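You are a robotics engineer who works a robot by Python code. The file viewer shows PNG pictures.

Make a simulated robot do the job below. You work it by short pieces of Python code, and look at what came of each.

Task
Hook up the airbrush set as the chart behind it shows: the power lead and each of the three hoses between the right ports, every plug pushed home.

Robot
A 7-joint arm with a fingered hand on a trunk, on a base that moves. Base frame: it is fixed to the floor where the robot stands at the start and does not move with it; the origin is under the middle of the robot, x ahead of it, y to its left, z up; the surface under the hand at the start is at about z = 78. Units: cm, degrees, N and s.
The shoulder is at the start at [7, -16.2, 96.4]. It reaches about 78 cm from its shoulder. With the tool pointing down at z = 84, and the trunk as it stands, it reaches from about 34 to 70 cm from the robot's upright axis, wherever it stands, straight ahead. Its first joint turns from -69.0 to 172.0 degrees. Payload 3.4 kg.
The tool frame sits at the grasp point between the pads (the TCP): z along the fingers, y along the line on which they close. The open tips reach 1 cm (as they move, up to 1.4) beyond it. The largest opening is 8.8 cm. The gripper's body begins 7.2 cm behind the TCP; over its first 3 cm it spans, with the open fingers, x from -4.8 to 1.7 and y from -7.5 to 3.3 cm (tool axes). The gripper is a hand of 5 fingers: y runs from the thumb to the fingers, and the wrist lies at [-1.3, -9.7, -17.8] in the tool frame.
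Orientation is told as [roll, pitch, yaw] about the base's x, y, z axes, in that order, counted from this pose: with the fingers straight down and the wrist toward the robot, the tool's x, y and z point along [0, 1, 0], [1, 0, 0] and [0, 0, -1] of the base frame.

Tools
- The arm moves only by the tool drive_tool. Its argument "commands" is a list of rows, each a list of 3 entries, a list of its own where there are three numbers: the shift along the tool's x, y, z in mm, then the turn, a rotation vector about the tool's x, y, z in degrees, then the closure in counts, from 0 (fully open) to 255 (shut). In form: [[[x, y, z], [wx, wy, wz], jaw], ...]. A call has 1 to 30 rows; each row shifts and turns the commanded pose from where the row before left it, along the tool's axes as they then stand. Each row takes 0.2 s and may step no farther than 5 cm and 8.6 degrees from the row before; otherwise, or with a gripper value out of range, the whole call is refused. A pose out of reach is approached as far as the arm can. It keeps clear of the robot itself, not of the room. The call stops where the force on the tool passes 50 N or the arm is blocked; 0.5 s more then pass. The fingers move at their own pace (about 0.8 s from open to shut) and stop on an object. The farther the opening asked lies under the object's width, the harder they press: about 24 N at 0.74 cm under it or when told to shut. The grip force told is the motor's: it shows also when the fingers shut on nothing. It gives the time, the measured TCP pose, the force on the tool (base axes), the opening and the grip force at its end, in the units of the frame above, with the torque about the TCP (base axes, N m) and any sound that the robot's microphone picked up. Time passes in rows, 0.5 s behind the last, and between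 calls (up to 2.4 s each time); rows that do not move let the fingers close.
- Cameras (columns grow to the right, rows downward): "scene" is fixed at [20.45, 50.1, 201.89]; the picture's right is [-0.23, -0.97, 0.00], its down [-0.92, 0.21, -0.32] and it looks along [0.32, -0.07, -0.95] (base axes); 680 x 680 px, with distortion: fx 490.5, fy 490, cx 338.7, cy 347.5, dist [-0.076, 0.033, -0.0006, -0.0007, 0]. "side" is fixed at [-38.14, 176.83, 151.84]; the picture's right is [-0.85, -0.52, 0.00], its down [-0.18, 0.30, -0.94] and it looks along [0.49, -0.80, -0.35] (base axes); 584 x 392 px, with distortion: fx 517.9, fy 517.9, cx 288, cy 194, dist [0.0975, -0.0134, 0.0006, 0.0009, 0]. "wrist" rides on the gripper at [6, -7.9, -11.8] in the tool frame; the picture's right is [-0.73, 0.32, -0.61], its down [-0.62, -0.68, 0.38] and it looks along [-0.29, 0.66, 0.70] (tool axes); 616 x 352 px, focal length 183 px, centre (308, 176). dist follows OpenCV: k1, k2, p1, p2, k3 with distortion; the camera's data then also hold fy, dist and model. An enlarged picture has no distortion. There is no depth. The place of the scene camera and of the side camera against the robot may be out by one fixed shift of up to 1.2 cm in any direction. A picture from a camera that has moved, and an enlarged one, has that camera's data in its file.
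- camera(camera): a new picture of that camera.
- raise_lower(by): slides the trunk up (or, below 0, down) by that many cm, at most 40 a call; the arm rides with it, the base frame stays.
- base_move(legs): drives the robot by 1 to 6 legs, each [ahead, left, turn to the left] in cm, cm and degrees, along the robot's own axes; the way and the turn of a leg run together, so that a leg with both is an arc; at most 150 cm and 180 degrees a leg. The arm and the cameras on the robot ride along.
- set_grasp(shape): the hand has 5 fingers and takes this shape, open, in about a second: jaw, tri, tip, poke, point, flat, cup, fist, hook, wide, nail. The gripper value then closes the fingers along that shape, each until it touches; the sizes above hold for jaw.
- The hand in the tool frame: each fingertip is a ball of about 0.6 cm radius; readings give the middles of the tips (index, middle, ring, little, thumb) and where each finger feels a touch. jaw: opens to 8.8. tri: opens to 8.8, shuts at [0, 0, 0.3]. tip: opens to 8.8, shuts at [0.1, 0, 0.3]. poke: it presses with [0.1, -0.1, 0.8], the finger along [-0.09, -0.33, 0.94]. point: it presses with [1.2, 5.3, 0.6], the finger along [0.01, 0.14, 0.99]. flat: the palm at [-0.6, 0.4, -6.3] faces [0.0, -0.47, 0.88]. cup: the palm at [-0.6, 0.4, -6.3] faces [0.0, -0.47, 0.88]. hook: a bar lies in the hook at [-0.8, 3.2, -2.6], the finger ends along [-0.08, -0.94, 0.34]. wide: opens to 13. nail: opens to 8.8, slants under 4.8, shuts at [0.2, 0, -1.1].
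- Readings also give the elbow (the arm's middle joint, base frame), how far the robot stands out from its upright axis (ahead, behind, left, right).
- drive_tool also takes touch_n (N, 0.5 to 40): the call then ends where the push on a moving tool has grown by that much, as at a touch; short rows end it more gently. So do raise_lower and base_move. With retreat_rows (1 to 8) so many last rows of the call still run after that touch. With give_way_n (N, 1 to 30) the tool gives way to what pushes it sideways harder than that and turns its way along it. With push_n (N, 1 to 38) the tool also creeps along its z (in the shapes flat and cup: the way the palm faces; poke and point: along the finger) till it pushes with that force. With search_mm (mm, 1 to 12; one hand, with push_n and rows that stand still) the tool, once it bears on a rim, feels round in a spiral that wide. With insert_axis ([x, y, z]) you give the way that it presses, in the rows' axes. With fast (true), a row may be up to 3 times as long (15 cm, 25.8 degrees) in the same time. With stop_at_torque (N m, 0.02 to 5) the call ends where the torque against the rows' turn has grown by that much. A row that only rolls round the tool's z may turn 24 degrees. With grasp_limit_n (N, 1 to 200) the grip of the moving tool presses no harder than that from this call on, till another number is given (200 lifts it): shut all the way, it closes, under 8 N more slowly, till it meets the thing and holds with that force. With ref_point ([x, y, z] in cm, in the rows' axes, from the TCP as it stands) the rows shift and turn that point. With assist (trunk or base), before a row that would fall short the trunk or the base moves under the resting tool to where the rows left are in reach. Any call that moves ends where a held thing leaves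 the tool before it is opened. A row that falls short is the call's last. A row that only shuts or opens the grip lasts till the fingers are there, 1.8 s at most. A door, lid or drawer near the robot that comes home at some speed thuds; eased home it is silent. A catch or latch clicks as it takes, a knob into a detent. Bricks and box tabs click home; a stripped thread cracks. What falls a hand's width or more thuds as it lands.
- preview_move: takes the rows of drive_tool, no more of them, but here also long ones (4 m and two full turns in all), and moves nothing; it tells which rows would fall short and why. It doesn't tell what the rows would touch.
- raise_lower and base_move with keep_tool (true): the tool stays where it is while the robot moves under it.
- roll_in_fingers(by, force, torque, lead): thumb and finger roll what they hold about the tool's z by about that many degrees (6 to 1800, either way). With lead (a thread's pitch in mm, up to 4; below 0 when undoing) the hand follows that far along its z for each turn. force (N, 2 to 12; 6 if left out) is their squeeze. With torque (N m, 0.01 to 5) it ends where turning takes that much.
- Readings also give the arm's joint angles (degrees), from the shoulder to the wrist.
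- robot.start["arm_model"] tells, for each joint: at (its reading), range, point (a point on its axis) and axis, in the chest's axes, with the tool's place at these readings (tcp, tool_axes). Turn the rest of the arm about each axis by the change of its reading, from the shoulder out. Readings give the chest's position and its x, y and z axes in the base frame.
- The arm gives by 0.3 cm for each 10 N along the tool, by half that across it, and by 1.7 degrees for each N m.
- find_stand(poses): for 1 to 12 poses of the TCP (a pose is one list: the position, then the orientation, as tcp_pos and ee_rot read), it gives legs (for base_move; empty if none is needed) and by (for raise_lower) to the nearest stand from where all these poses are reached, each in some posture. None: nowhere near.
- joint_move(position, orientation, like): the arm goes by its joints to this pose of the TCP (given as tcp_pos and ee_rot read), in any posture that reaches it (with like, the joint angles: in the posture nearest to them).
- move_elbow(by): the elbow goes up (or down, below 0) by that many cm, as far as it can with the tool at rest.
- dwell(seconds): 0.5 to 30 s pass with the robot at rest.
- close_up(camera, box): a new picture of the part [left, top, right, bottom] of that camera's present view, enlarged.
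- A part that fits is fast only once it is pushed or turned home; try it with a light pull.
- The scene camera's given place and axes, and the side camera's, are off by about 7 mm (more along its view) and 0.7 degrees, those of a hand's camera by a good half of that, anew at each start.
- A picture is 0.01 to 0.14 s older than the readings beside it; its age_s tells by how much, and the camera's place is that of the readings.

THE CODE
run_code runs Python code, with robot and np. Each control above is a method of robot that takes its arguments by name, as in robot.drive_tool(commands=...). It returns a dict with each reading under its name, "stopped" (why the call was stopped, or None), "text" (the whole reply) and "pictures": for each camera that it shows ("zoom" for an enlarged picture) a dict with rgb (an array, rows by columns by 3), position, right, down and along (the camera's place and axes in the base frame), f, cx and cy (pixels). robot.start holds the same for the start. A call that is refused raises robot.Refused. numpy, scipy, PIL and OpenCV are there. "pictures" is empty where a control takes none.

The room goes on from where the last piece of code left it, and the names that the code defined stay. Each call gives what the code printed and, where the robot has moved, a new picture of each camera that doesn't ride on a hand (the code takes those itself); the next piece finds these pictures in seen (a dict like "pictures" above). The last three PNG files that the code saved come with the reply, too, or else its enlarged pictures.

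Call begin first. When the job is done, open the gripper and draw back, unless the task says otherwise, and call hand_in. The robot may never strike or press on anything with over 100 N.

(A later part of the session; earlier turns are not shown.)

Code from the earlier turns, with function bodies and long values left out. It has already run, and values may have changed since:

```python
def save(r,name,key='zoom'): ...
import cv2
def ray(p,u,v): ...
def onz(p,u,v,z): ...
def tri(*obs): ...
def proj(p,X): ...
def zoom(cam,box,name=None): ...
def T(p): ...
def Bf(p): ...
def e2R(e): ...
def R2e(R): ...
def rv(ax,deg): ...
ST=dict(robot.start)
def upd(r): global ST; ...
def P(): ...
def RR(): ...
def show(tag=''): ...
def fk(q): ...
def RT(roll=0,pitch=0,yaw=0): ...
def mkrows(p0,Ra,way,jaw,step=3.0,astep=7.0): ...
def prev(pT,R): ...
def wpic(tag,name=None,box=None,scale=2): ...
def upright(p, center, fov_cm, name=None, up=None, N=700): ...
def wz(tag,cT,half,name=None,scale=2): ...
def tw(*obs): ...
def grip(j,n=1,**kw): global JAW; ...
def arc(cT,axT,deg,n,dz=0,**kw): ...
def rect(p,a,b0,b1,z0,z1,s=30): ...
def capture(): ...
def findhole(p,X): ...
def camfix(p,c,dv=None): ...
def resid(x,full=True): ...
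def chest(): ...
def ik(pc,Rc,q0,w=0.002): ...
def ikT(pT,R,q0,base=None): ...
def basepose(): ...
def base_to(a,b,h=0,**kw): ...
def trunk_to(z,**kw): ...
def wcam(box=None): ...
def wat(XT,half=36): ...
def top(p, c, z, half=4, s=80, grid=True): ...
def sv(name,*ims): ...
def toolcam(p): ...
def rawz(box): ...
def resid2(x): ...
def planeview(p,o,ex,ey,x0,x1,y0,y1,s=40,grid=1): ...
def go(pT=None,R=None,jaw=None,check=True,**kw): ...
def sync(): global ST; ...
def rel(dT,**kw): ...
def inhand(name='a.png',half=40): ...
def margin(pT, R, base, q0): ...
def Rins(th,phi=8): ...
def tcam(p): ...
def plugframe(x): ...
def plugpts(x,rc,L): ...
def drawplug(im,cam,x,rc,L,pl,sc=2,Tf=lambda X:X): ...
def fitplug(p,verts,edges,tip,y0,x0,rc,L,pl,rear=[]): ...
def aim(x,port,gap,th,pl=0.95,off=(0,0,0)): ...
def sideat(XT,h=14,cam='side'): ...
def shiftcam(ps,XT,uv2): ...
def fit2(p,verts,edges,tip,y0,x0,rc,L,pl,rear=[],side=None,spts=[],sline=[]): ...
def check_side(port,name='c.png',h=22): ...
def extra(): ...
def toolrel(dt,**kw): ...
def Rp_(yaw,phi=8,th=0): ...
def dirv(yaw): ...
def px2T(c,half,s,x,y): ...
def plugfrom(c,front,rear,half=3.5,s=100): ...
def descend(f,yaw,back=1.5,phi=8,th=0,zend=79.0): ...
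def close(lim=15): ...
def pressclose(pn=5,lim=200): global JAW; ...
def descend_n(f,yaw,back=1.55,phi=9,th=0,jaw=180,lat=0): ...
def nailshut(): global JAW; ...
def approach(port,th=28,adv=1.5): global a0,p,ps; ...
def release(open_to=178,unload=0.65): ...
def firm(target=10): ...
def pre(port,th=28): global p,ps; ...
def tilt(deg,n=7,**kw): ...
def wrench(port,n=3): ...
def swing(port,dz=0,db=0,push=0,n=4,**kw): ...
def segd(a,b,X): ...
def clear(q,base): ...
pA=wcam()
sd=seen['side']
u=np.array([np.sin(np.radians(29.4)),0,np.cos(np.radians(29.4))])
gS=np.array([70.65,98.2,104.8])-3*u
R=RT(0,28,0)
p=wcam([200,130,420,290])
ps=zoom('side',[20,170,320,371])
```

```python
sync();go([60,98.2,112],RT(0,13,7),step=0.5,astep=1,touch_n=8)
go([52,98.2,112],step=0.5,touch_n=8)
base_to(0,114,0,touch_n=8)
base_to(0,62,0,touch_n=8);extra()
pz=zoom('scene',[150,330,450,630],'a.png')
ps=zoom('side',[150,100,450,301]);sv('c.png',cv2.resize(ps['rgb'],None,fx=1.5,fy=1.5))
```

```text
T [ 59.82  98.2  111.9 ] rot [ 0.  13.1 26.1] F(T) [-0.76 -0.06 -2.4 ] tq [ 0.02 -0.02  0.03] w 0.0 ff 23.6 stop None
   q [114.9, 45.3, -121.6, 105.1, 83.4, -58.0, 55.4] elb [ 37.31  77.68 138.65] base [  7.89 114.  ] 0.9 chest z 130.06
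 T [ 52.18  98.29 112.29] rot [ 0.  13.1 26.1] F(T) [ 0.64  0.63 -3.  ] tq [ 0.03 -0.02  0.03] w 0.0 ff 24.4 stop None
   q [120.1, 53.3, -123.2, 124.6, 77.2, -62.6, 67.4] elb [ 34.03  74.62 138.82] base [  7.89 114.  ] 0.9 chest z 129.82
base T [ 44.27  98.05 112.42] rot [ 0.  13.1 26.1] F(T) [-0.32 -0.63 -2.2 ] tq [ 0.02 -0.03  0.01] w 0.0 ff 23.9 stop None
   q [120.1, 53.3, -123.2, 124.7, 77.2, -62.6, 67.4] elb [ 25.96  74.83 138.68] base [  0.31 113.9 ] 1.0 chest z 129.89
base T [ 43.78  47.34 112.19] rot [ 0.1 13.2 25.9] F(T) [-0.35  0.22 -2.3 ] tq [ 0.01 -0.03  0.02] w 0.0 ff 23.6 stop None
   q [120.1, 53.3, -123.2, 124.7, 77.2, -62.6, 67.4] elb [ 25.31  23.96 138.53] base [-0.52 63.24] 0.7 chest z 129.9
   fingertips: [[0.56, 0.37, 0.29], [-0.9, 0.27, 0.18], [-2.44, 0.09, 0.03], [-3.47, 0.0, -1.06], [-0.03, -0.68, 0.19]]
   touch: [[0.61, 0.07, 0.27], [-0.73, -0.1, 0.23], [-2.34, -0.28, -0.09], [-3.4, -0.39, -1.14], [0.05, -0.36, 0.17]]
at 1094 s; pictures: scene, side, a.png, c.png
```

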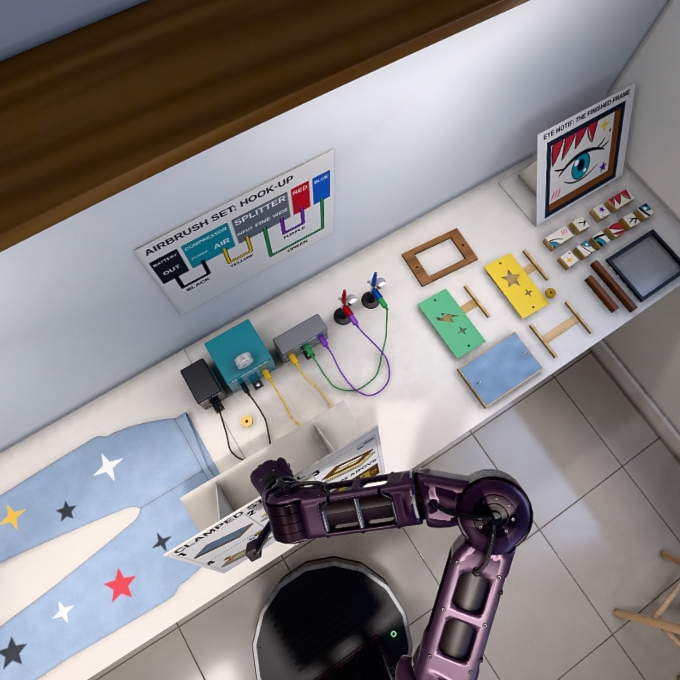

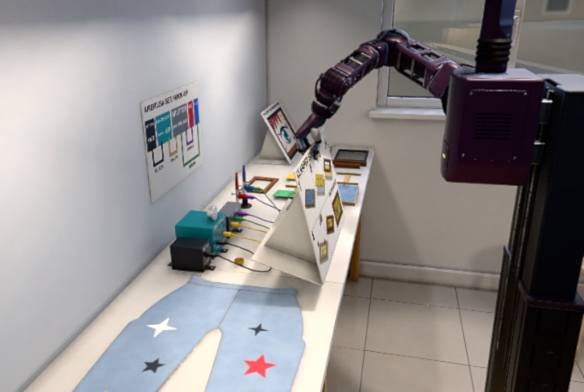

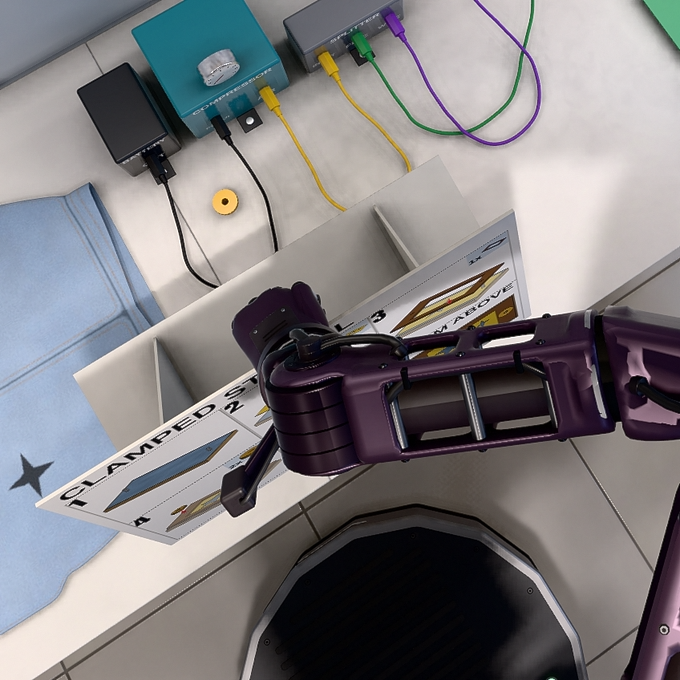

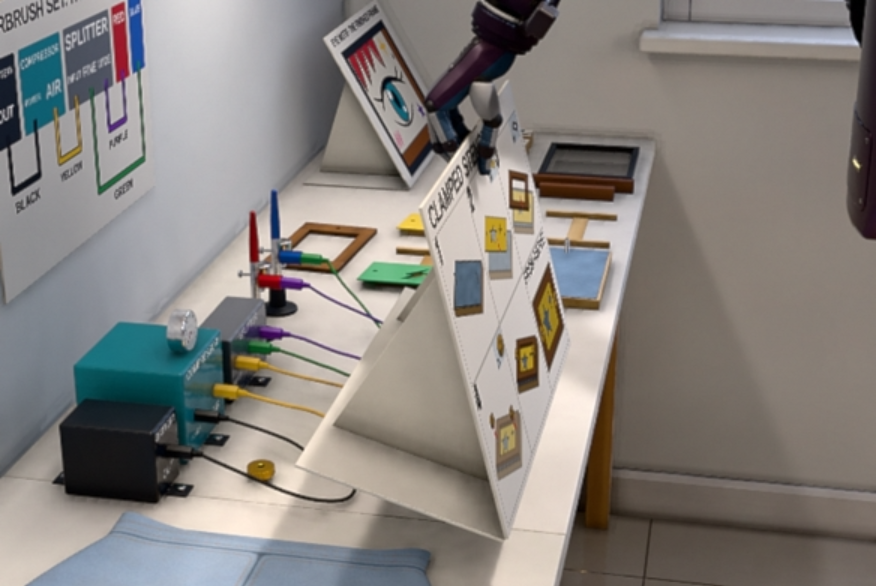

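```python
base_to(-1,38.8,0,touch_n=8);upd(robot.dwell(seconds=2));extra()
pz=zoom('scene',[230,290,530,590],'a.png')
ps=zoom('side',[190,110,400,251]);sv('c.png',cv2.resize(ps['rgb'],None,fx=2,fy=2))
```

```text
base T [ 43.34  23.44 112.25] rot [ 0.1 13.2 25.7] F(T) [ 0.19 -0.38 -2.6 ] tq [ 0.    0.01 -0.01] w 0.0 ff 24.3 stop None
   q [120.1, 53.3, -123.2, 124.7, 77.2, -62.6, 67.4] elb [ 24.84  -0.12 138.76] base [-1.12 38.95] 0.6 chest z 129.88
   mean force: [0.21, 0.08, -2.62]
   fingertips: [[0.56, 0.34, 0.29], [-0.99, 0.34, 0.24], [-2.39, 0.15, 0.02], [-3.54, 0.03, -1.16], [0.12, -0.68, 0.24]]
   touch: [[0.69, 0.08, 0.3], [-0.77, -0.1, 0.19], [-2.14, -0.34, 0.09], -, [-0.03, -0.22, 0.12]]
at 1101 s; pictures: scene, side, a.png, c.png
```

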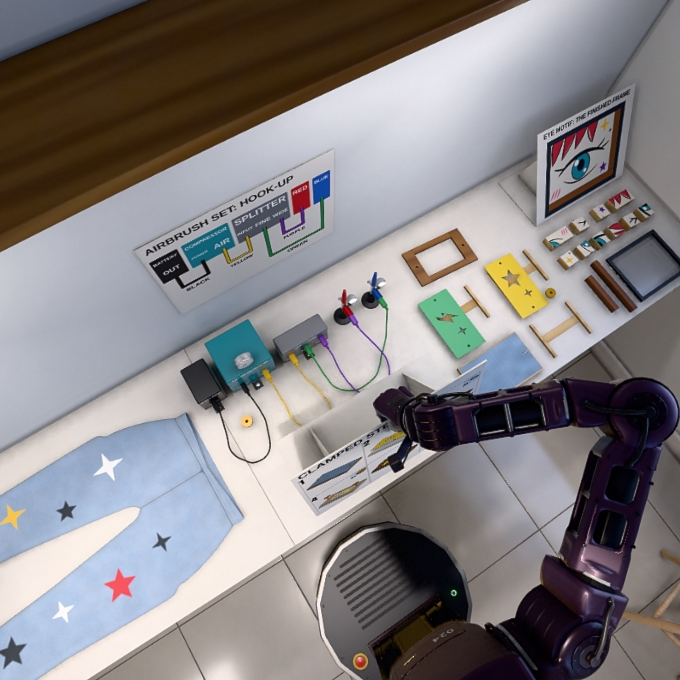

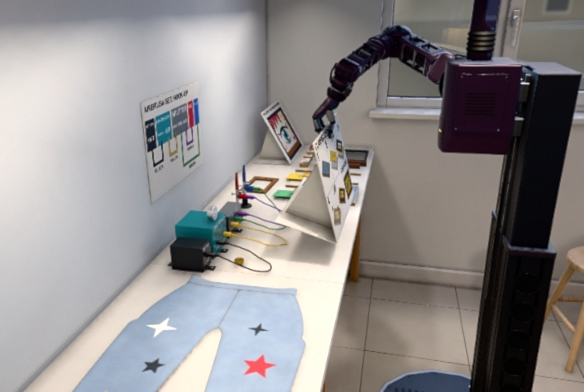

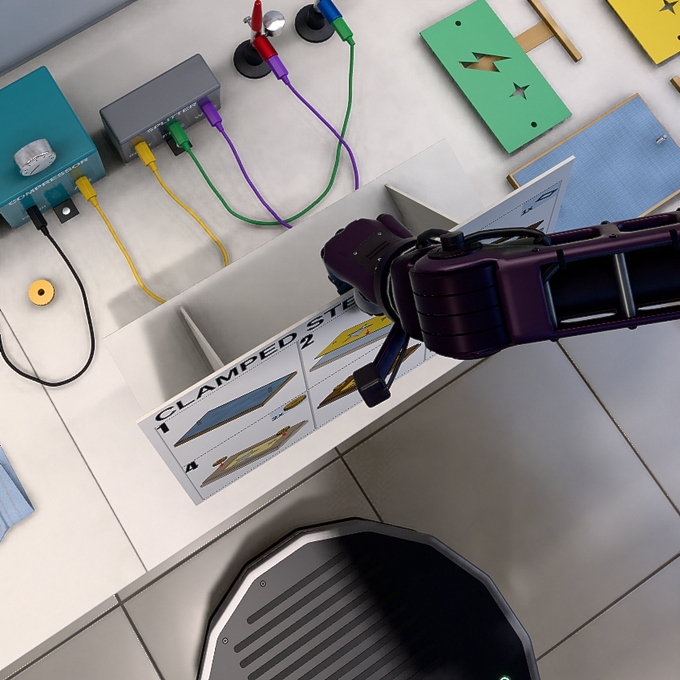

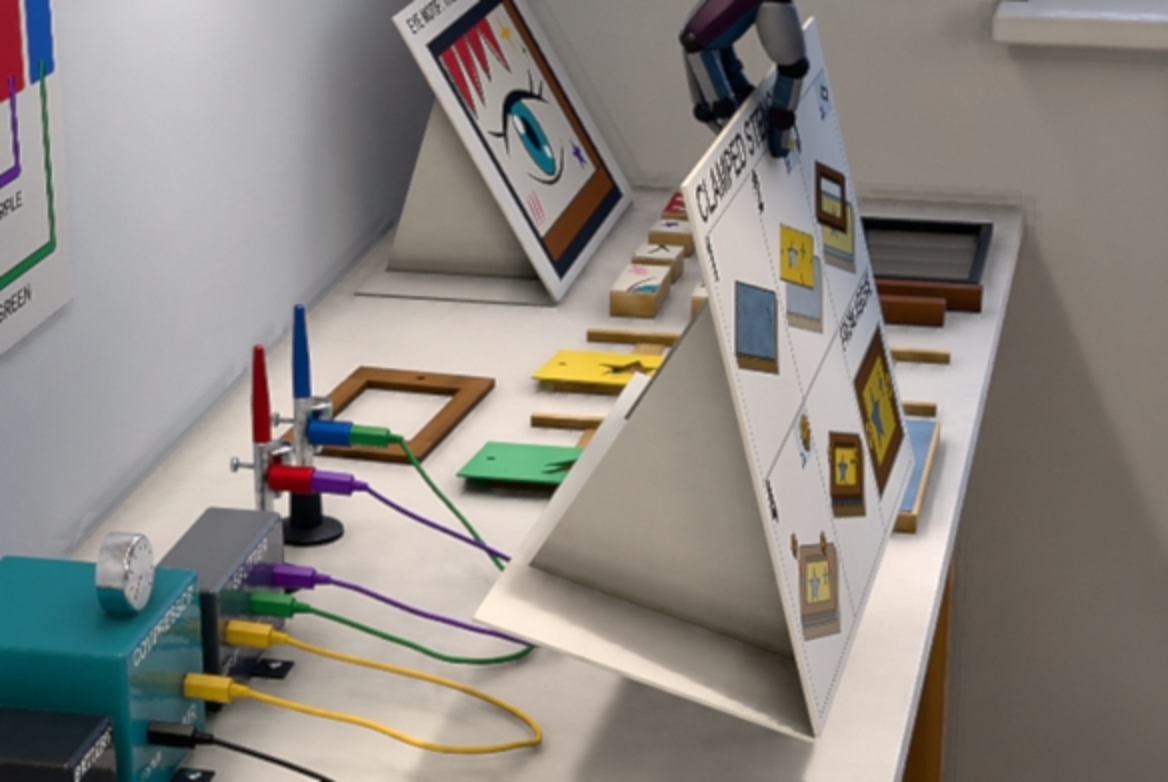

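```python
for nm,a_,s_ in (('TL',(138,421),(682,188)),('TR',(574,156),(812,19)),('BL',(197,506),(817,738)),('RL',(104,337),(475,620)),('RR',(446,138),(638,372)),('yellow front',(0,0),(0,0))):
    if a_==(0,0): continue
    x,res=tri((pz,*a_),(ps,s_[0]/2,s_[1]/2));print(nm,T(x),res)
print('edge',T(onz(pz,147,570,78)),T(onz(pz,400,401,78)),'board corner',T(onz(pz,507,177,79.5)))
sc=seen['scene']
print('loops',T(onz(sc,318,428,80)),T(onz(sc,372,393,80)),T(onz(sc,255,461,79.5)))
```

```text
TL [ 44.63  44.64 115.6 ] [0.23, 0.23]
TR [ 43.75   3.05 115.66] [0.27, 0.27]
BL [37.21 45.09 86.87] [0.44, 0.44]
RL [55.7  44.44 91.61] [0.62, 0.62]
RR [54.7   3.   91.85] [0.51, 0.51]
edge [35.14 53.3  78.  ] [35.24 20.6  78.  ] board corner [49.66 -4.44 79.5 ]
loops [55.74 34.2  80.  ] [56.09 17.88 80.  ] [57.04 51.57 79.5 ]
at 1101 s; pictures: none, as the robot has not moved
```

```python
sync();go([42.8,21.3,112.25],RT(0,13.2,8),step=0.3,astep=0.5,touch_n=6)
upd(robot.raise_lower(by=-6.3,touch_n=5));show()
upd(robot.dwell(seconds=1.5));print(ST['mean force'])
for i in range(8):
    rel([0,0,-0.3],step=0.1,hold=3,quiet=True)
    print(T(P()),T(ST['mean force']))
    if ST['mean force'][2]>-1.3: break
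pz=zoom('scene',[230,290,530,590],'a.png')
ps=zoom('side',[190,130,400,271]);sv('c.png',cv2.resize(ps['rgb'],None,fx=2,fy=2))
```

```text
T [ 42.66  21.43 112.18] rot [ 0.2 13.3 26.6] F(T) [ 0.75 -0.58 -3.3 ] tq [-0.02 -0.03  0.  ] w 0.0 ff 23.9 stop None
   q [120.9, 57.9, -123.7, 125.5, 77.5, -62.7, 62.6] elb [ 23.14  -1.23 137.93] base [-1.12 38.97] 0.6 chest z 129.85
 T [ 42.71  21.38 105.92] rot [ 0.2 13.3 26.5] F(T) [ 0.6  -0.42 -2.6 ] tq [-0.   -0.01  0.04] w 0.0 ff 23.2 stop None
   q [121.4, 57.6, -124.4, 125.4, 77.7, -62.3, 62.6] elb [ 23.09  -1.54 131.81] base [-1.12 38.97] 0.6 chest z 123.68
[0.02, -0.02, -2.95]
[ 42.55  21.38 105.63] [ 0.02  0.1  -2.6 ]
[ 42.51  21.45 105.38] [-0.1  -0.06 -2.87]
[ 42.64  21.44 104.99] [-0.22 -0.11 -2.54]
[ 42.73  21.46 104.78] [ 0.39 -0.07 -2.77]
[ 42.67  21.43 104.43] [ 0.74 -0.14  0.95]
at 1115 s; pictures: scene, side, a.png, c.png
```

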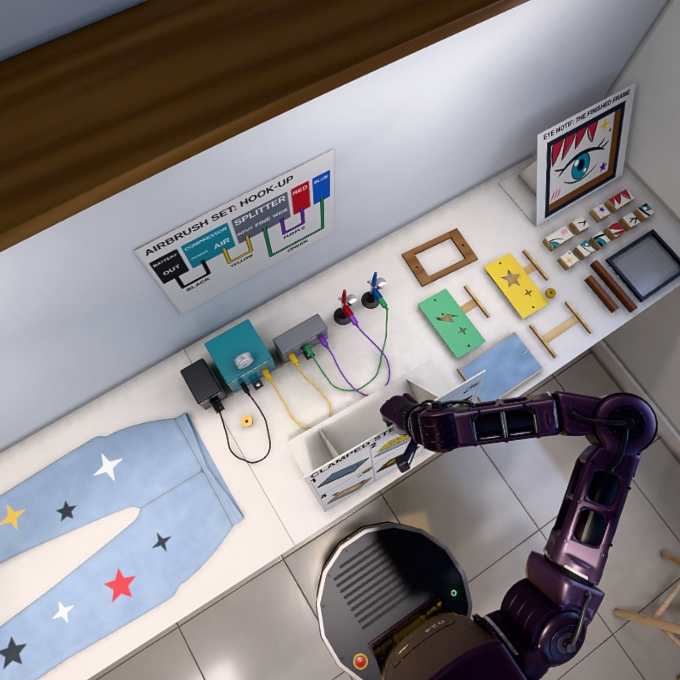

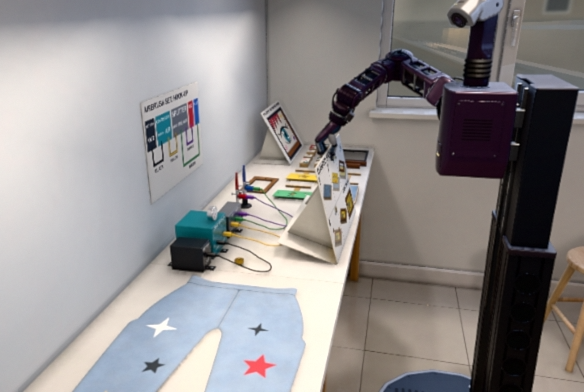

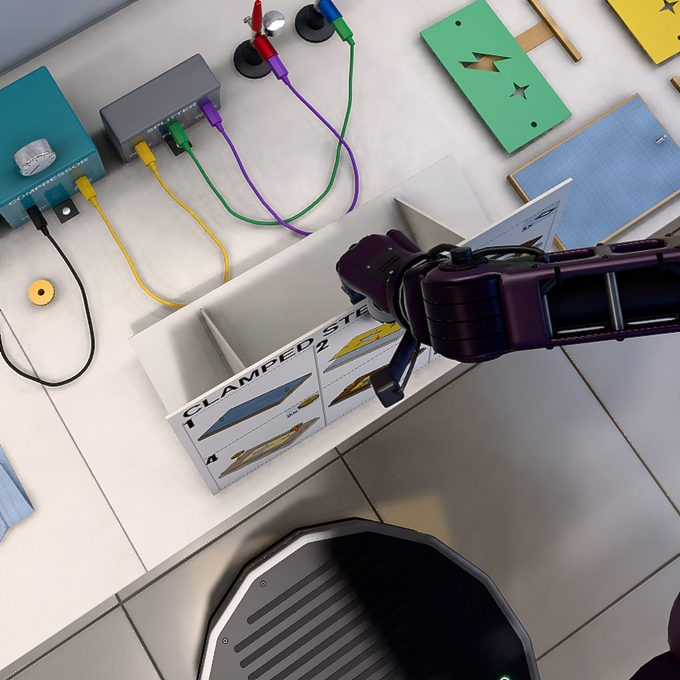

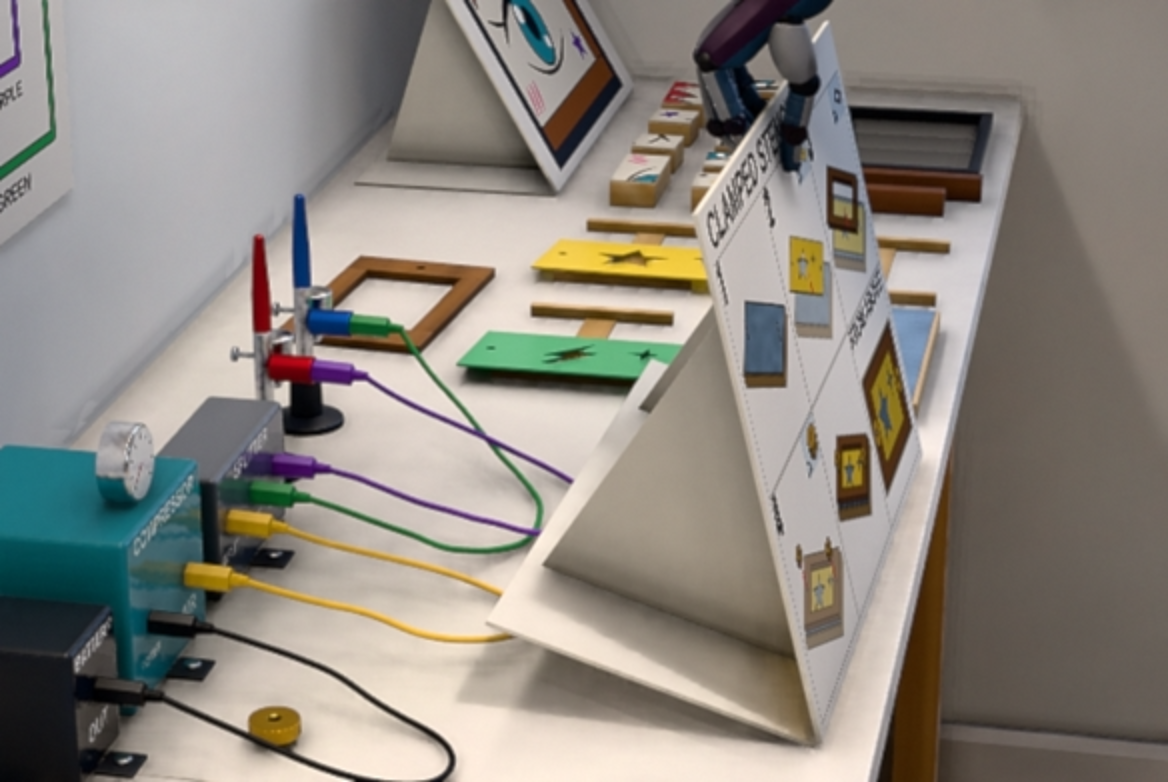

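```python
print(T(onz(pz,215,495,78)))
sync();arc([35.9,21.3,78],[0,1,0],9,12,dz=0.08,touch_n=6);upd(robot.dwell(seconds=1));print(T(ST['mean force']))
pz=zoom('scene',[280,330,440,490],'a.png')
arc([35.9,21.3,78],[0,1,0],6,12,dz=0.0,touch_n=5);upd(robot.dwell(seconds=1));print(T(ST['mean force']))
pz=zoom('scene',[280,330,440,490],'b.png')
ps=zoom('side',[200,160,370,274]);sv('c.png',cv2.resize(ps['rgb'],None,fx=2,fy=2))
```

```text
[37.73 43.24 78.  ]
 T [ 46.62  21.37 103.22] rot [ 1.1 21.9 27.4] F(T) [-0.97  0.55 -1.9 ] tq [0.03 0.01 0.  ] w 0.0 ff 24.0 stop None
   q [113.7, 49.5, -122.8, 107.8, 89.2, -61.1, 49.6] elb [ 27.18   1.28 131.33] base [-1.12 38.97] 0.6 chest z 123.69
[-0.12 -0.01 -2.08]
 T [ 49.22  21.49 102.  ] rot [ 2.2 27.9 27.7] F(T) [-1.39  0.27  1.  ] tq [-0.02  0.01 -0.02] w 0.0 ff 23.4 stop None
   q [109.3, 43.4, -122.0, 94.1, 98.7, -62.7, 39.4] elb [ 29.8    4.03 130.13] base [-1.12 38.97] 0.6 chest z 123.58
[-1.62 -0.58  1.74]
at 1123 s; pictures: scene, side, a.png, b.png, c.png
```

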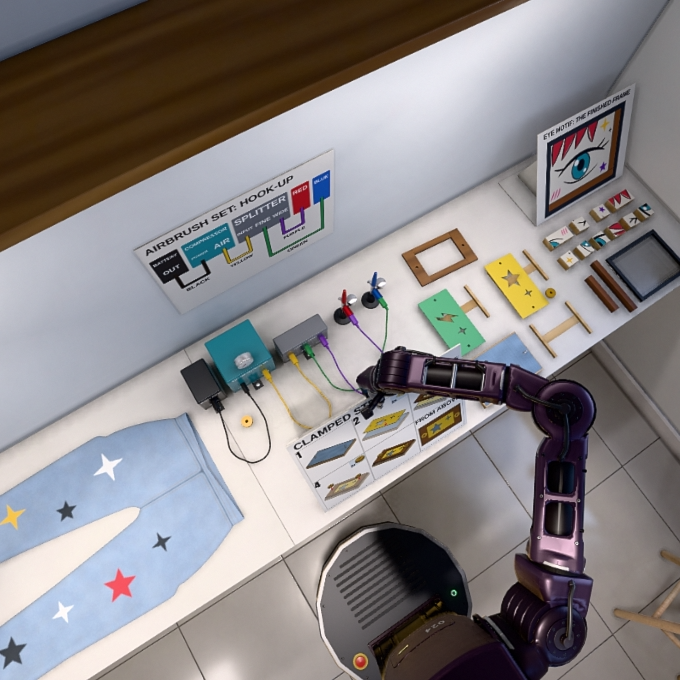

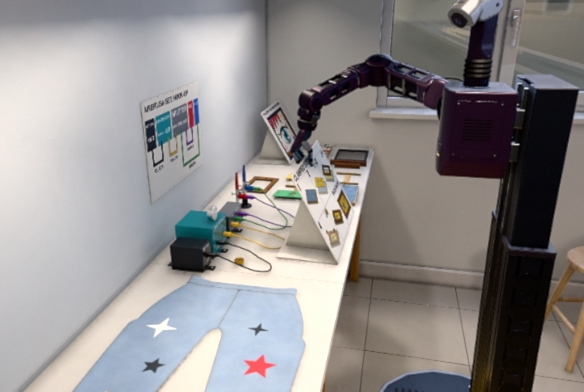

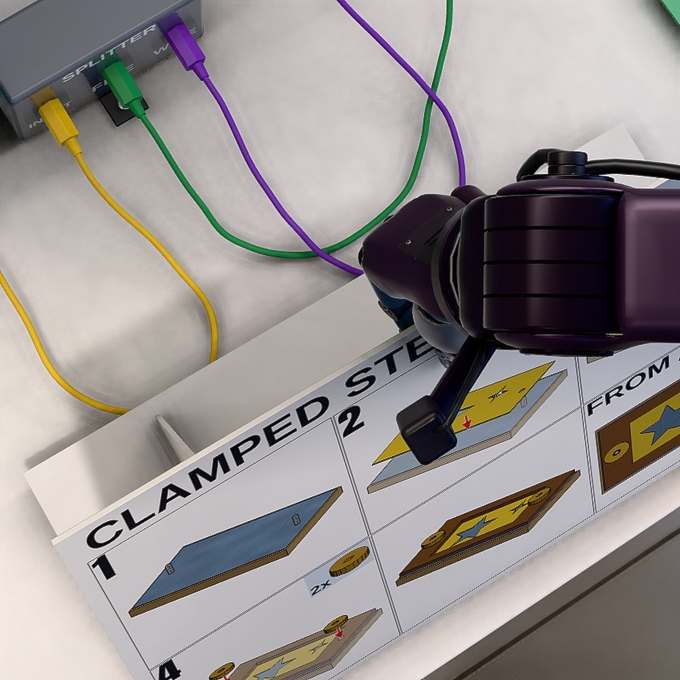

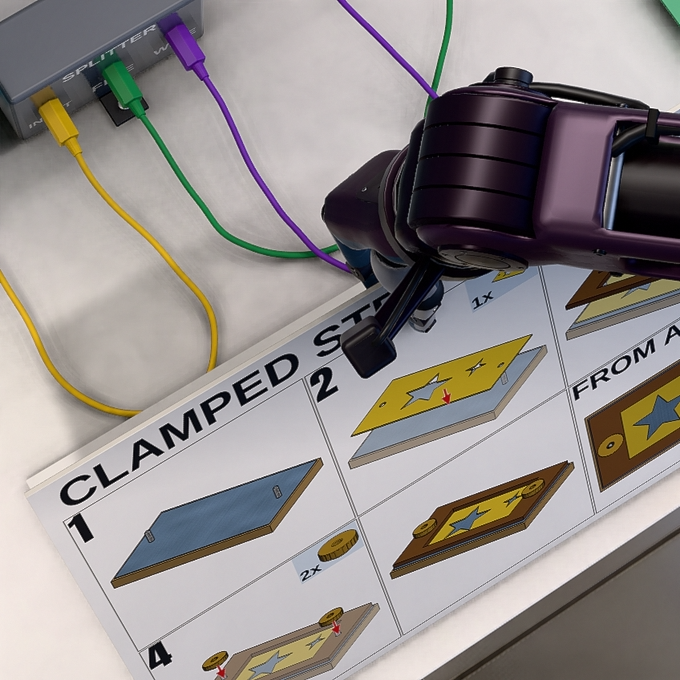

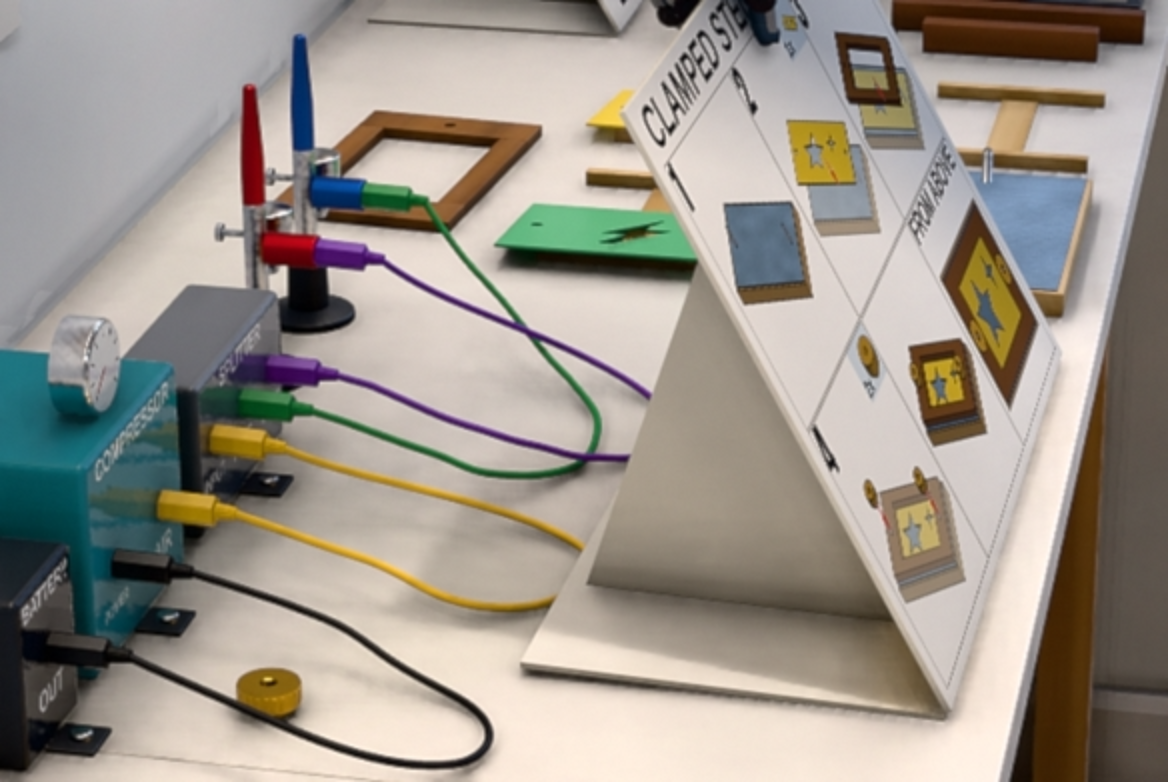

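```python
sync();arc([36.2,21.3,78],[0,1,0],-9,12,dz=0.35,touch_n=8)
rel([-1.8,0,0],step=0.2,touch_n=6,hold=3);print(T(ST['mean force']))
pz=zoom('scene',[280,330,440,490],'a.png')
arc([34.4,21.3,78.3],[0,1,0],9,16,dz=-0.35,touch_n=5);upd(robot.dwell(seconds=1));print(T(ST['mean force']))
pz=zoom('scene',[280,330,440,490],'b.png')
ps=zoom('side',[200,160,370,274]);sv('c.png',cv2.resize(ps['rgb'],None,fx=2,fy=2))
```

```text
T [ 45.46  21.44 103.91] rot [ 0.9 19.2 27. ] F(T) [ 0.03 -0.22 -2.3 ] tq [ 0.01 -0.03  0.03] w 0.0 ff 24.3 stop None
   q [115.9, 52.0, -123.2, 113.7, 85.1, -61.0, 54.4] elb [ 25.92   0.69 131.46] base [-1.12 38.97] 0.6 chest z 123.57
 T [ 44.27  21.44 104.25] rot [ 0.8 19.2 27. ] F(T) [ 1.9  -0.02  1.3 ] tq [-0.05 -0.05  0.02] w 0.0 ff 24.5 stop stopped in row 7: the force on the tool changed by as much as was asked; the commanded pose now lies on the row's line, as far along as the tool got
   q [117.3, 53.1, -124.2, 116.4, 84.6, -61.2, 55.8] elb [ 25.5    0.3  131.73] base [-1.12 38.97] 0.6 chest z 123.68
Traceback (most recent call last):
  File "code172", line 2, in <module>
    rel([-1.8,0,0],step=0.2,touch_n=6,hold=3);print(T(ST['mean force']))
                                                      ~~^^^^^^^^^^^^^^
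KeyError: 'mean force'
at 1128 s; pictures: scene, side
```

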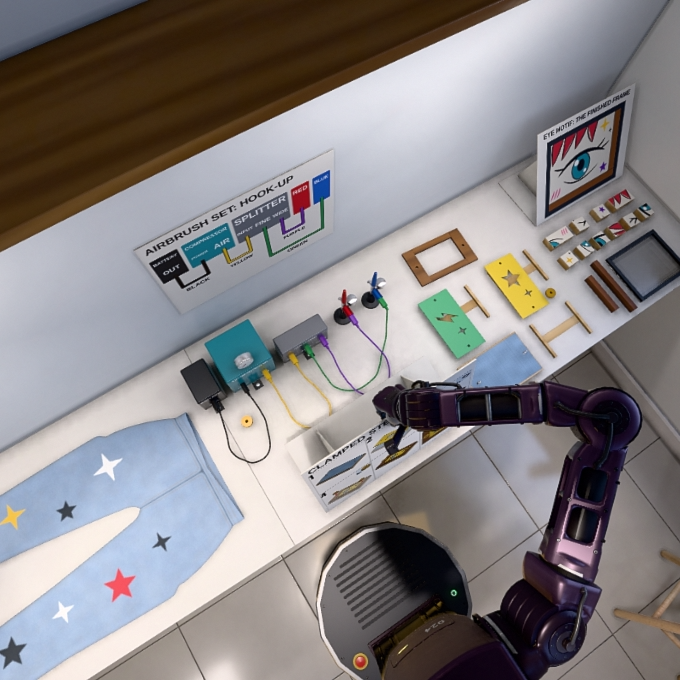

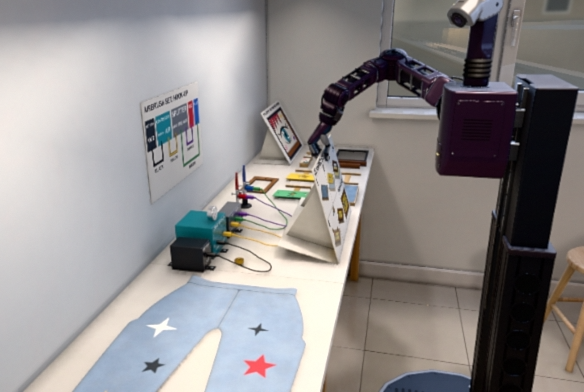

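```python
sync();rel([0,0,0.4],step=0.2,touch_n=8)
go([42.7,21.4,105.5],RT(0,13.2,8),step=0.25,astep=1,touch_n=6)
go([40.9,21.4,105.5],step=0.2,touch_n=5)
upd(robot.dwell(seconds=2));print(T(ST['mean force']))
for i in range(8):
    rel([0,0,-0.2],step=0.1,hold=3,quiet=True)
    print(T(P()),T(ST['mean force']))
    if ST['mean force'][2]>-1.6: break
pz=zoom('scene',[280,380,440,540],'a.png')
ps=zoom('side',[200,160,370,274]);sv('c.png',cv2.resize(ps['rgb'],None,fx=2,fy=2))
```

```text
T [ 44.25  21.47 104.35] rot [ 0.9 19.2 27. ] F(T) [-0.15  0.79 -3.  ] tq [ 0.06 -0.03  0.01] w 0.0 ff 24.1 stop None
   q [117.4, 53.3, -124.0, 116.5, 84.8, -61.5, 55.6] elb [ 25.37  -0.13 131.69] base [-1.13 38.96] 0.6 chest z 123.68
 T [ 42.78  21.29 105.48] rot [ 0.2 13.3 27.5] F(T) [-0.72  0.67 -2.  ] tq [ 0.01 -0.03  0.  ] w 0.0 ff 23.6 stop None
   q [119.9, 57.9, -123.8, 125.0, 77.1, -62.0, 61.5] elb [ 23.42  -1.47 131.13] base [-1.12 38.97] 0.6 chest z 123.69
 T [ 40.84  21.53 105.66] rot [ 0.2 13.3 27.5] F(T) [ 0.2   0.57 -3.3 ] tq [ 0.05  0.03 -0.03] w 0.0 ff 24.2 stop None
   q [120.6, 59.9, -123.6, 129.6, 75.6, -63.7, 64.3] elb [ 22.58  -2.22 130.95] base [-1.12 38.97] 0.6 chest z 123.57
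[-0.13  0.   -2.8 ]
[ 40.96  21.65 105.29] [-0.07 -0.04 -2.66]
[ 40.98  21.54 105.12] [-0.45 -0.06 -2.84]
[ 40.9   21.57 104.92] [-0.11  0.01 -2.67]
[ 40.92  21.59 104.74] [-0.01  0.18 -2.85]
[ 41.08  21.5  104.63] [ 0.04 -0.25 -2.78]
[ 41.07  21.46 104.42] [ 0.99 -1.31  0.85]
at 1144 s; pictures: scene, side, a.png, c.png
```

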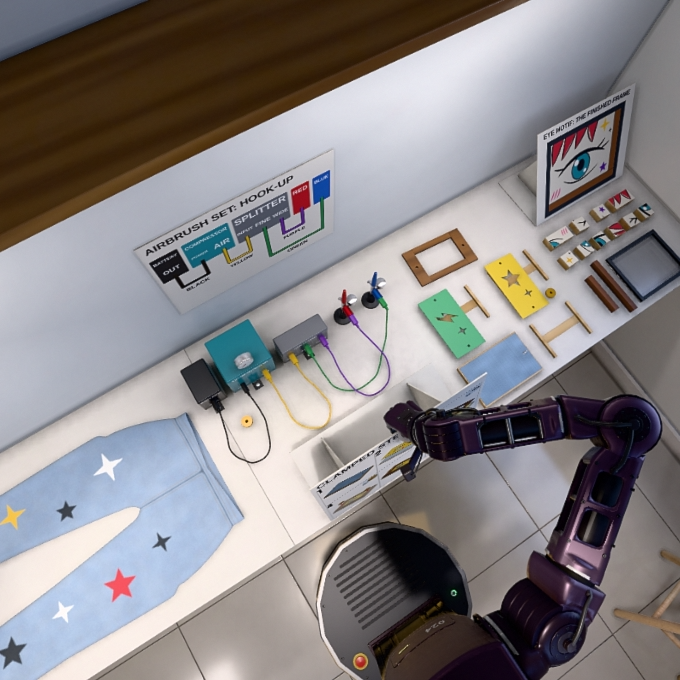

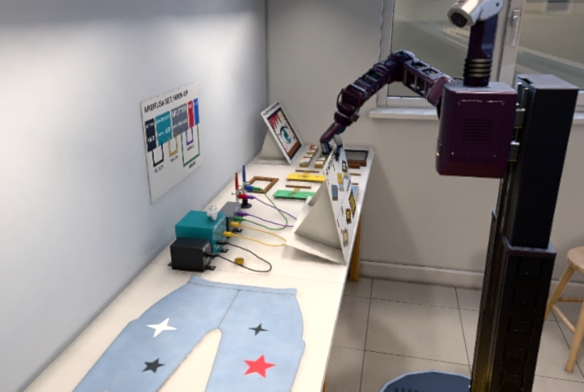

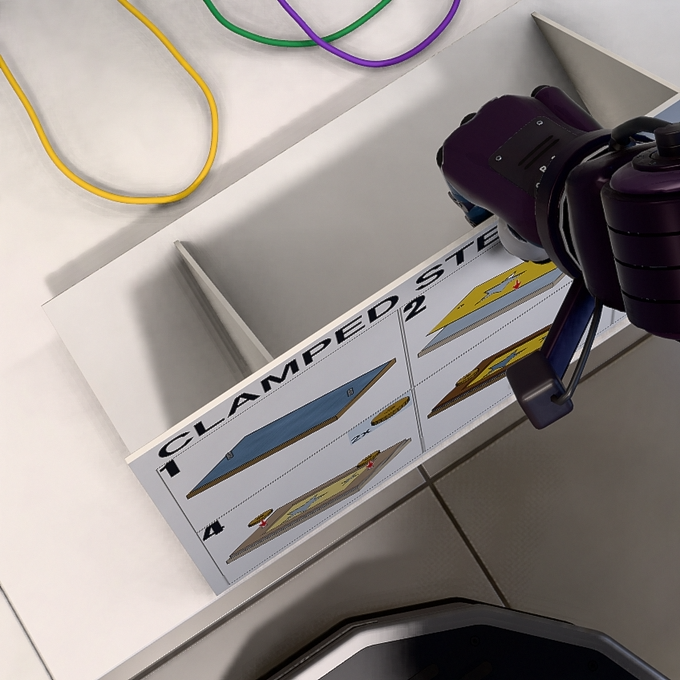

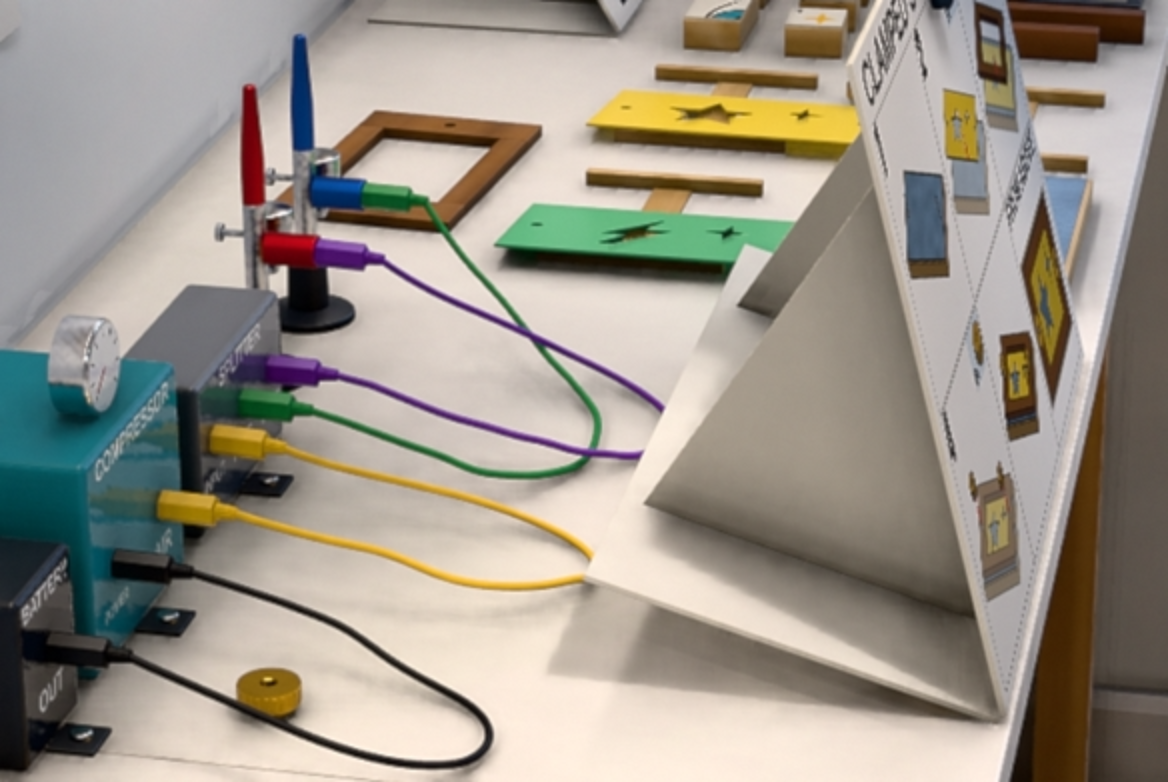

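```python
sync();arc([34.5,21.4,78],[0,1,0],9,12,dz=0.03,touch_n=6);upd(robot.dwell(seconds=1));print(T(ST['mean force']))
arc([34.5,21.4,78],[0,1,0],5,10,dz=0.0,touch_n=5);upd(robot.dwell(seconds=1));print(T(ST['mean force']))
for i in range(4):
    if T(ST['mean force'])[0]<-0.8: break
    arc([34.5,21.4,78],[0,1,0],0.7,2,touch_n=5);upd(robot.dwell(seconds=1));print(T(ST['mean force']))
pz=zoom('scene',[280,350,460,530],'b.png')
ps=zoom('side',[200,160,370,274]);sv('c.png',cv2.resize(ps['rgb'],None,fx=2,fy=2))
```

```text
T [ 45.16  21.39 103.07] rot [ 1.5 22.1 27.6] F(T) [ 1.64 -0.14  1.  ] tq [-0.02  0.02  0.02] w 0.0 ff 23.6 stop None
   q [113.5, 51.7, -122.2, 111.8, 87.5, -61.8, 51.8] elb [ 26.65   0.58 130.48] base [-1.12 38.97] 0.6 chest z 123.57
[ 1.4  -0.65  0.87]
 T [ 47.05  21.47 102.04] rot [ 2.3 26.8 27.9] F(T) [ 0.01  0.63 -1.5 ] tq [-0.01  0.    0.  ] w 0.0 ff 24.6 stop None
   q [109.6, 47.1, -120.8, 101.6, 94.2, -63.0, 44.4] elb [ 28.41   2.36 129.87] base [-1.12 38.97] 0.6 chest z 123.7
[ 0.13  0.24 -1.44]
 T [ 47.57  21.42 101.71] rot [ 2.2 27.4 28.2] F(T) [-0.79  0.48 -2.4 ] tq [0.   0.   0.01] w 0.0 ff 24.3 stop None
   q [109.0, 46.3, -120.5, 99.8, 95.3, -63.4, 43.0] elb [ 28.69   2.85 129.82] base [-1.12 38.97] 0.6 chest z 123.69
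[-0.12 -0.21 -2.05]
 T [ 47.88  21.78 101.81] rot [ 2.6 28.3 28. ] F(T) [-1.13  0.39 -1.2 ] tq [-0.03  0.02  0.03] w 0.0 ff 24.2 stop None
   q [108.4, 45.5, -120.3, 98.2, 96.4, -63.8, 42.1] elb [ 28.94   2.95 129.93] base [-1.12 38.97] 0.6 chest z 123.7
[-0.63 -0.03 -1.68]
 T [ 48.11  21.66 101.75] rot [ 2.6 29.1 28.2] F(T) [-0.22  0.6   1.8 ] tq [ 0.02 -0.03  0.05] w 0.0 ff 23.7 stop None
   q [108.8, 44.4, -121.4, 96.4, 98.3, -63.6, 40.6] elb [ 29.25   3.59 129.78] base [-1.12 38.97] 0.6 chest z 123.51
[-1.5   0.32  0.82]
at 1156 s; pictures: scene, side, b.png, c.png
```

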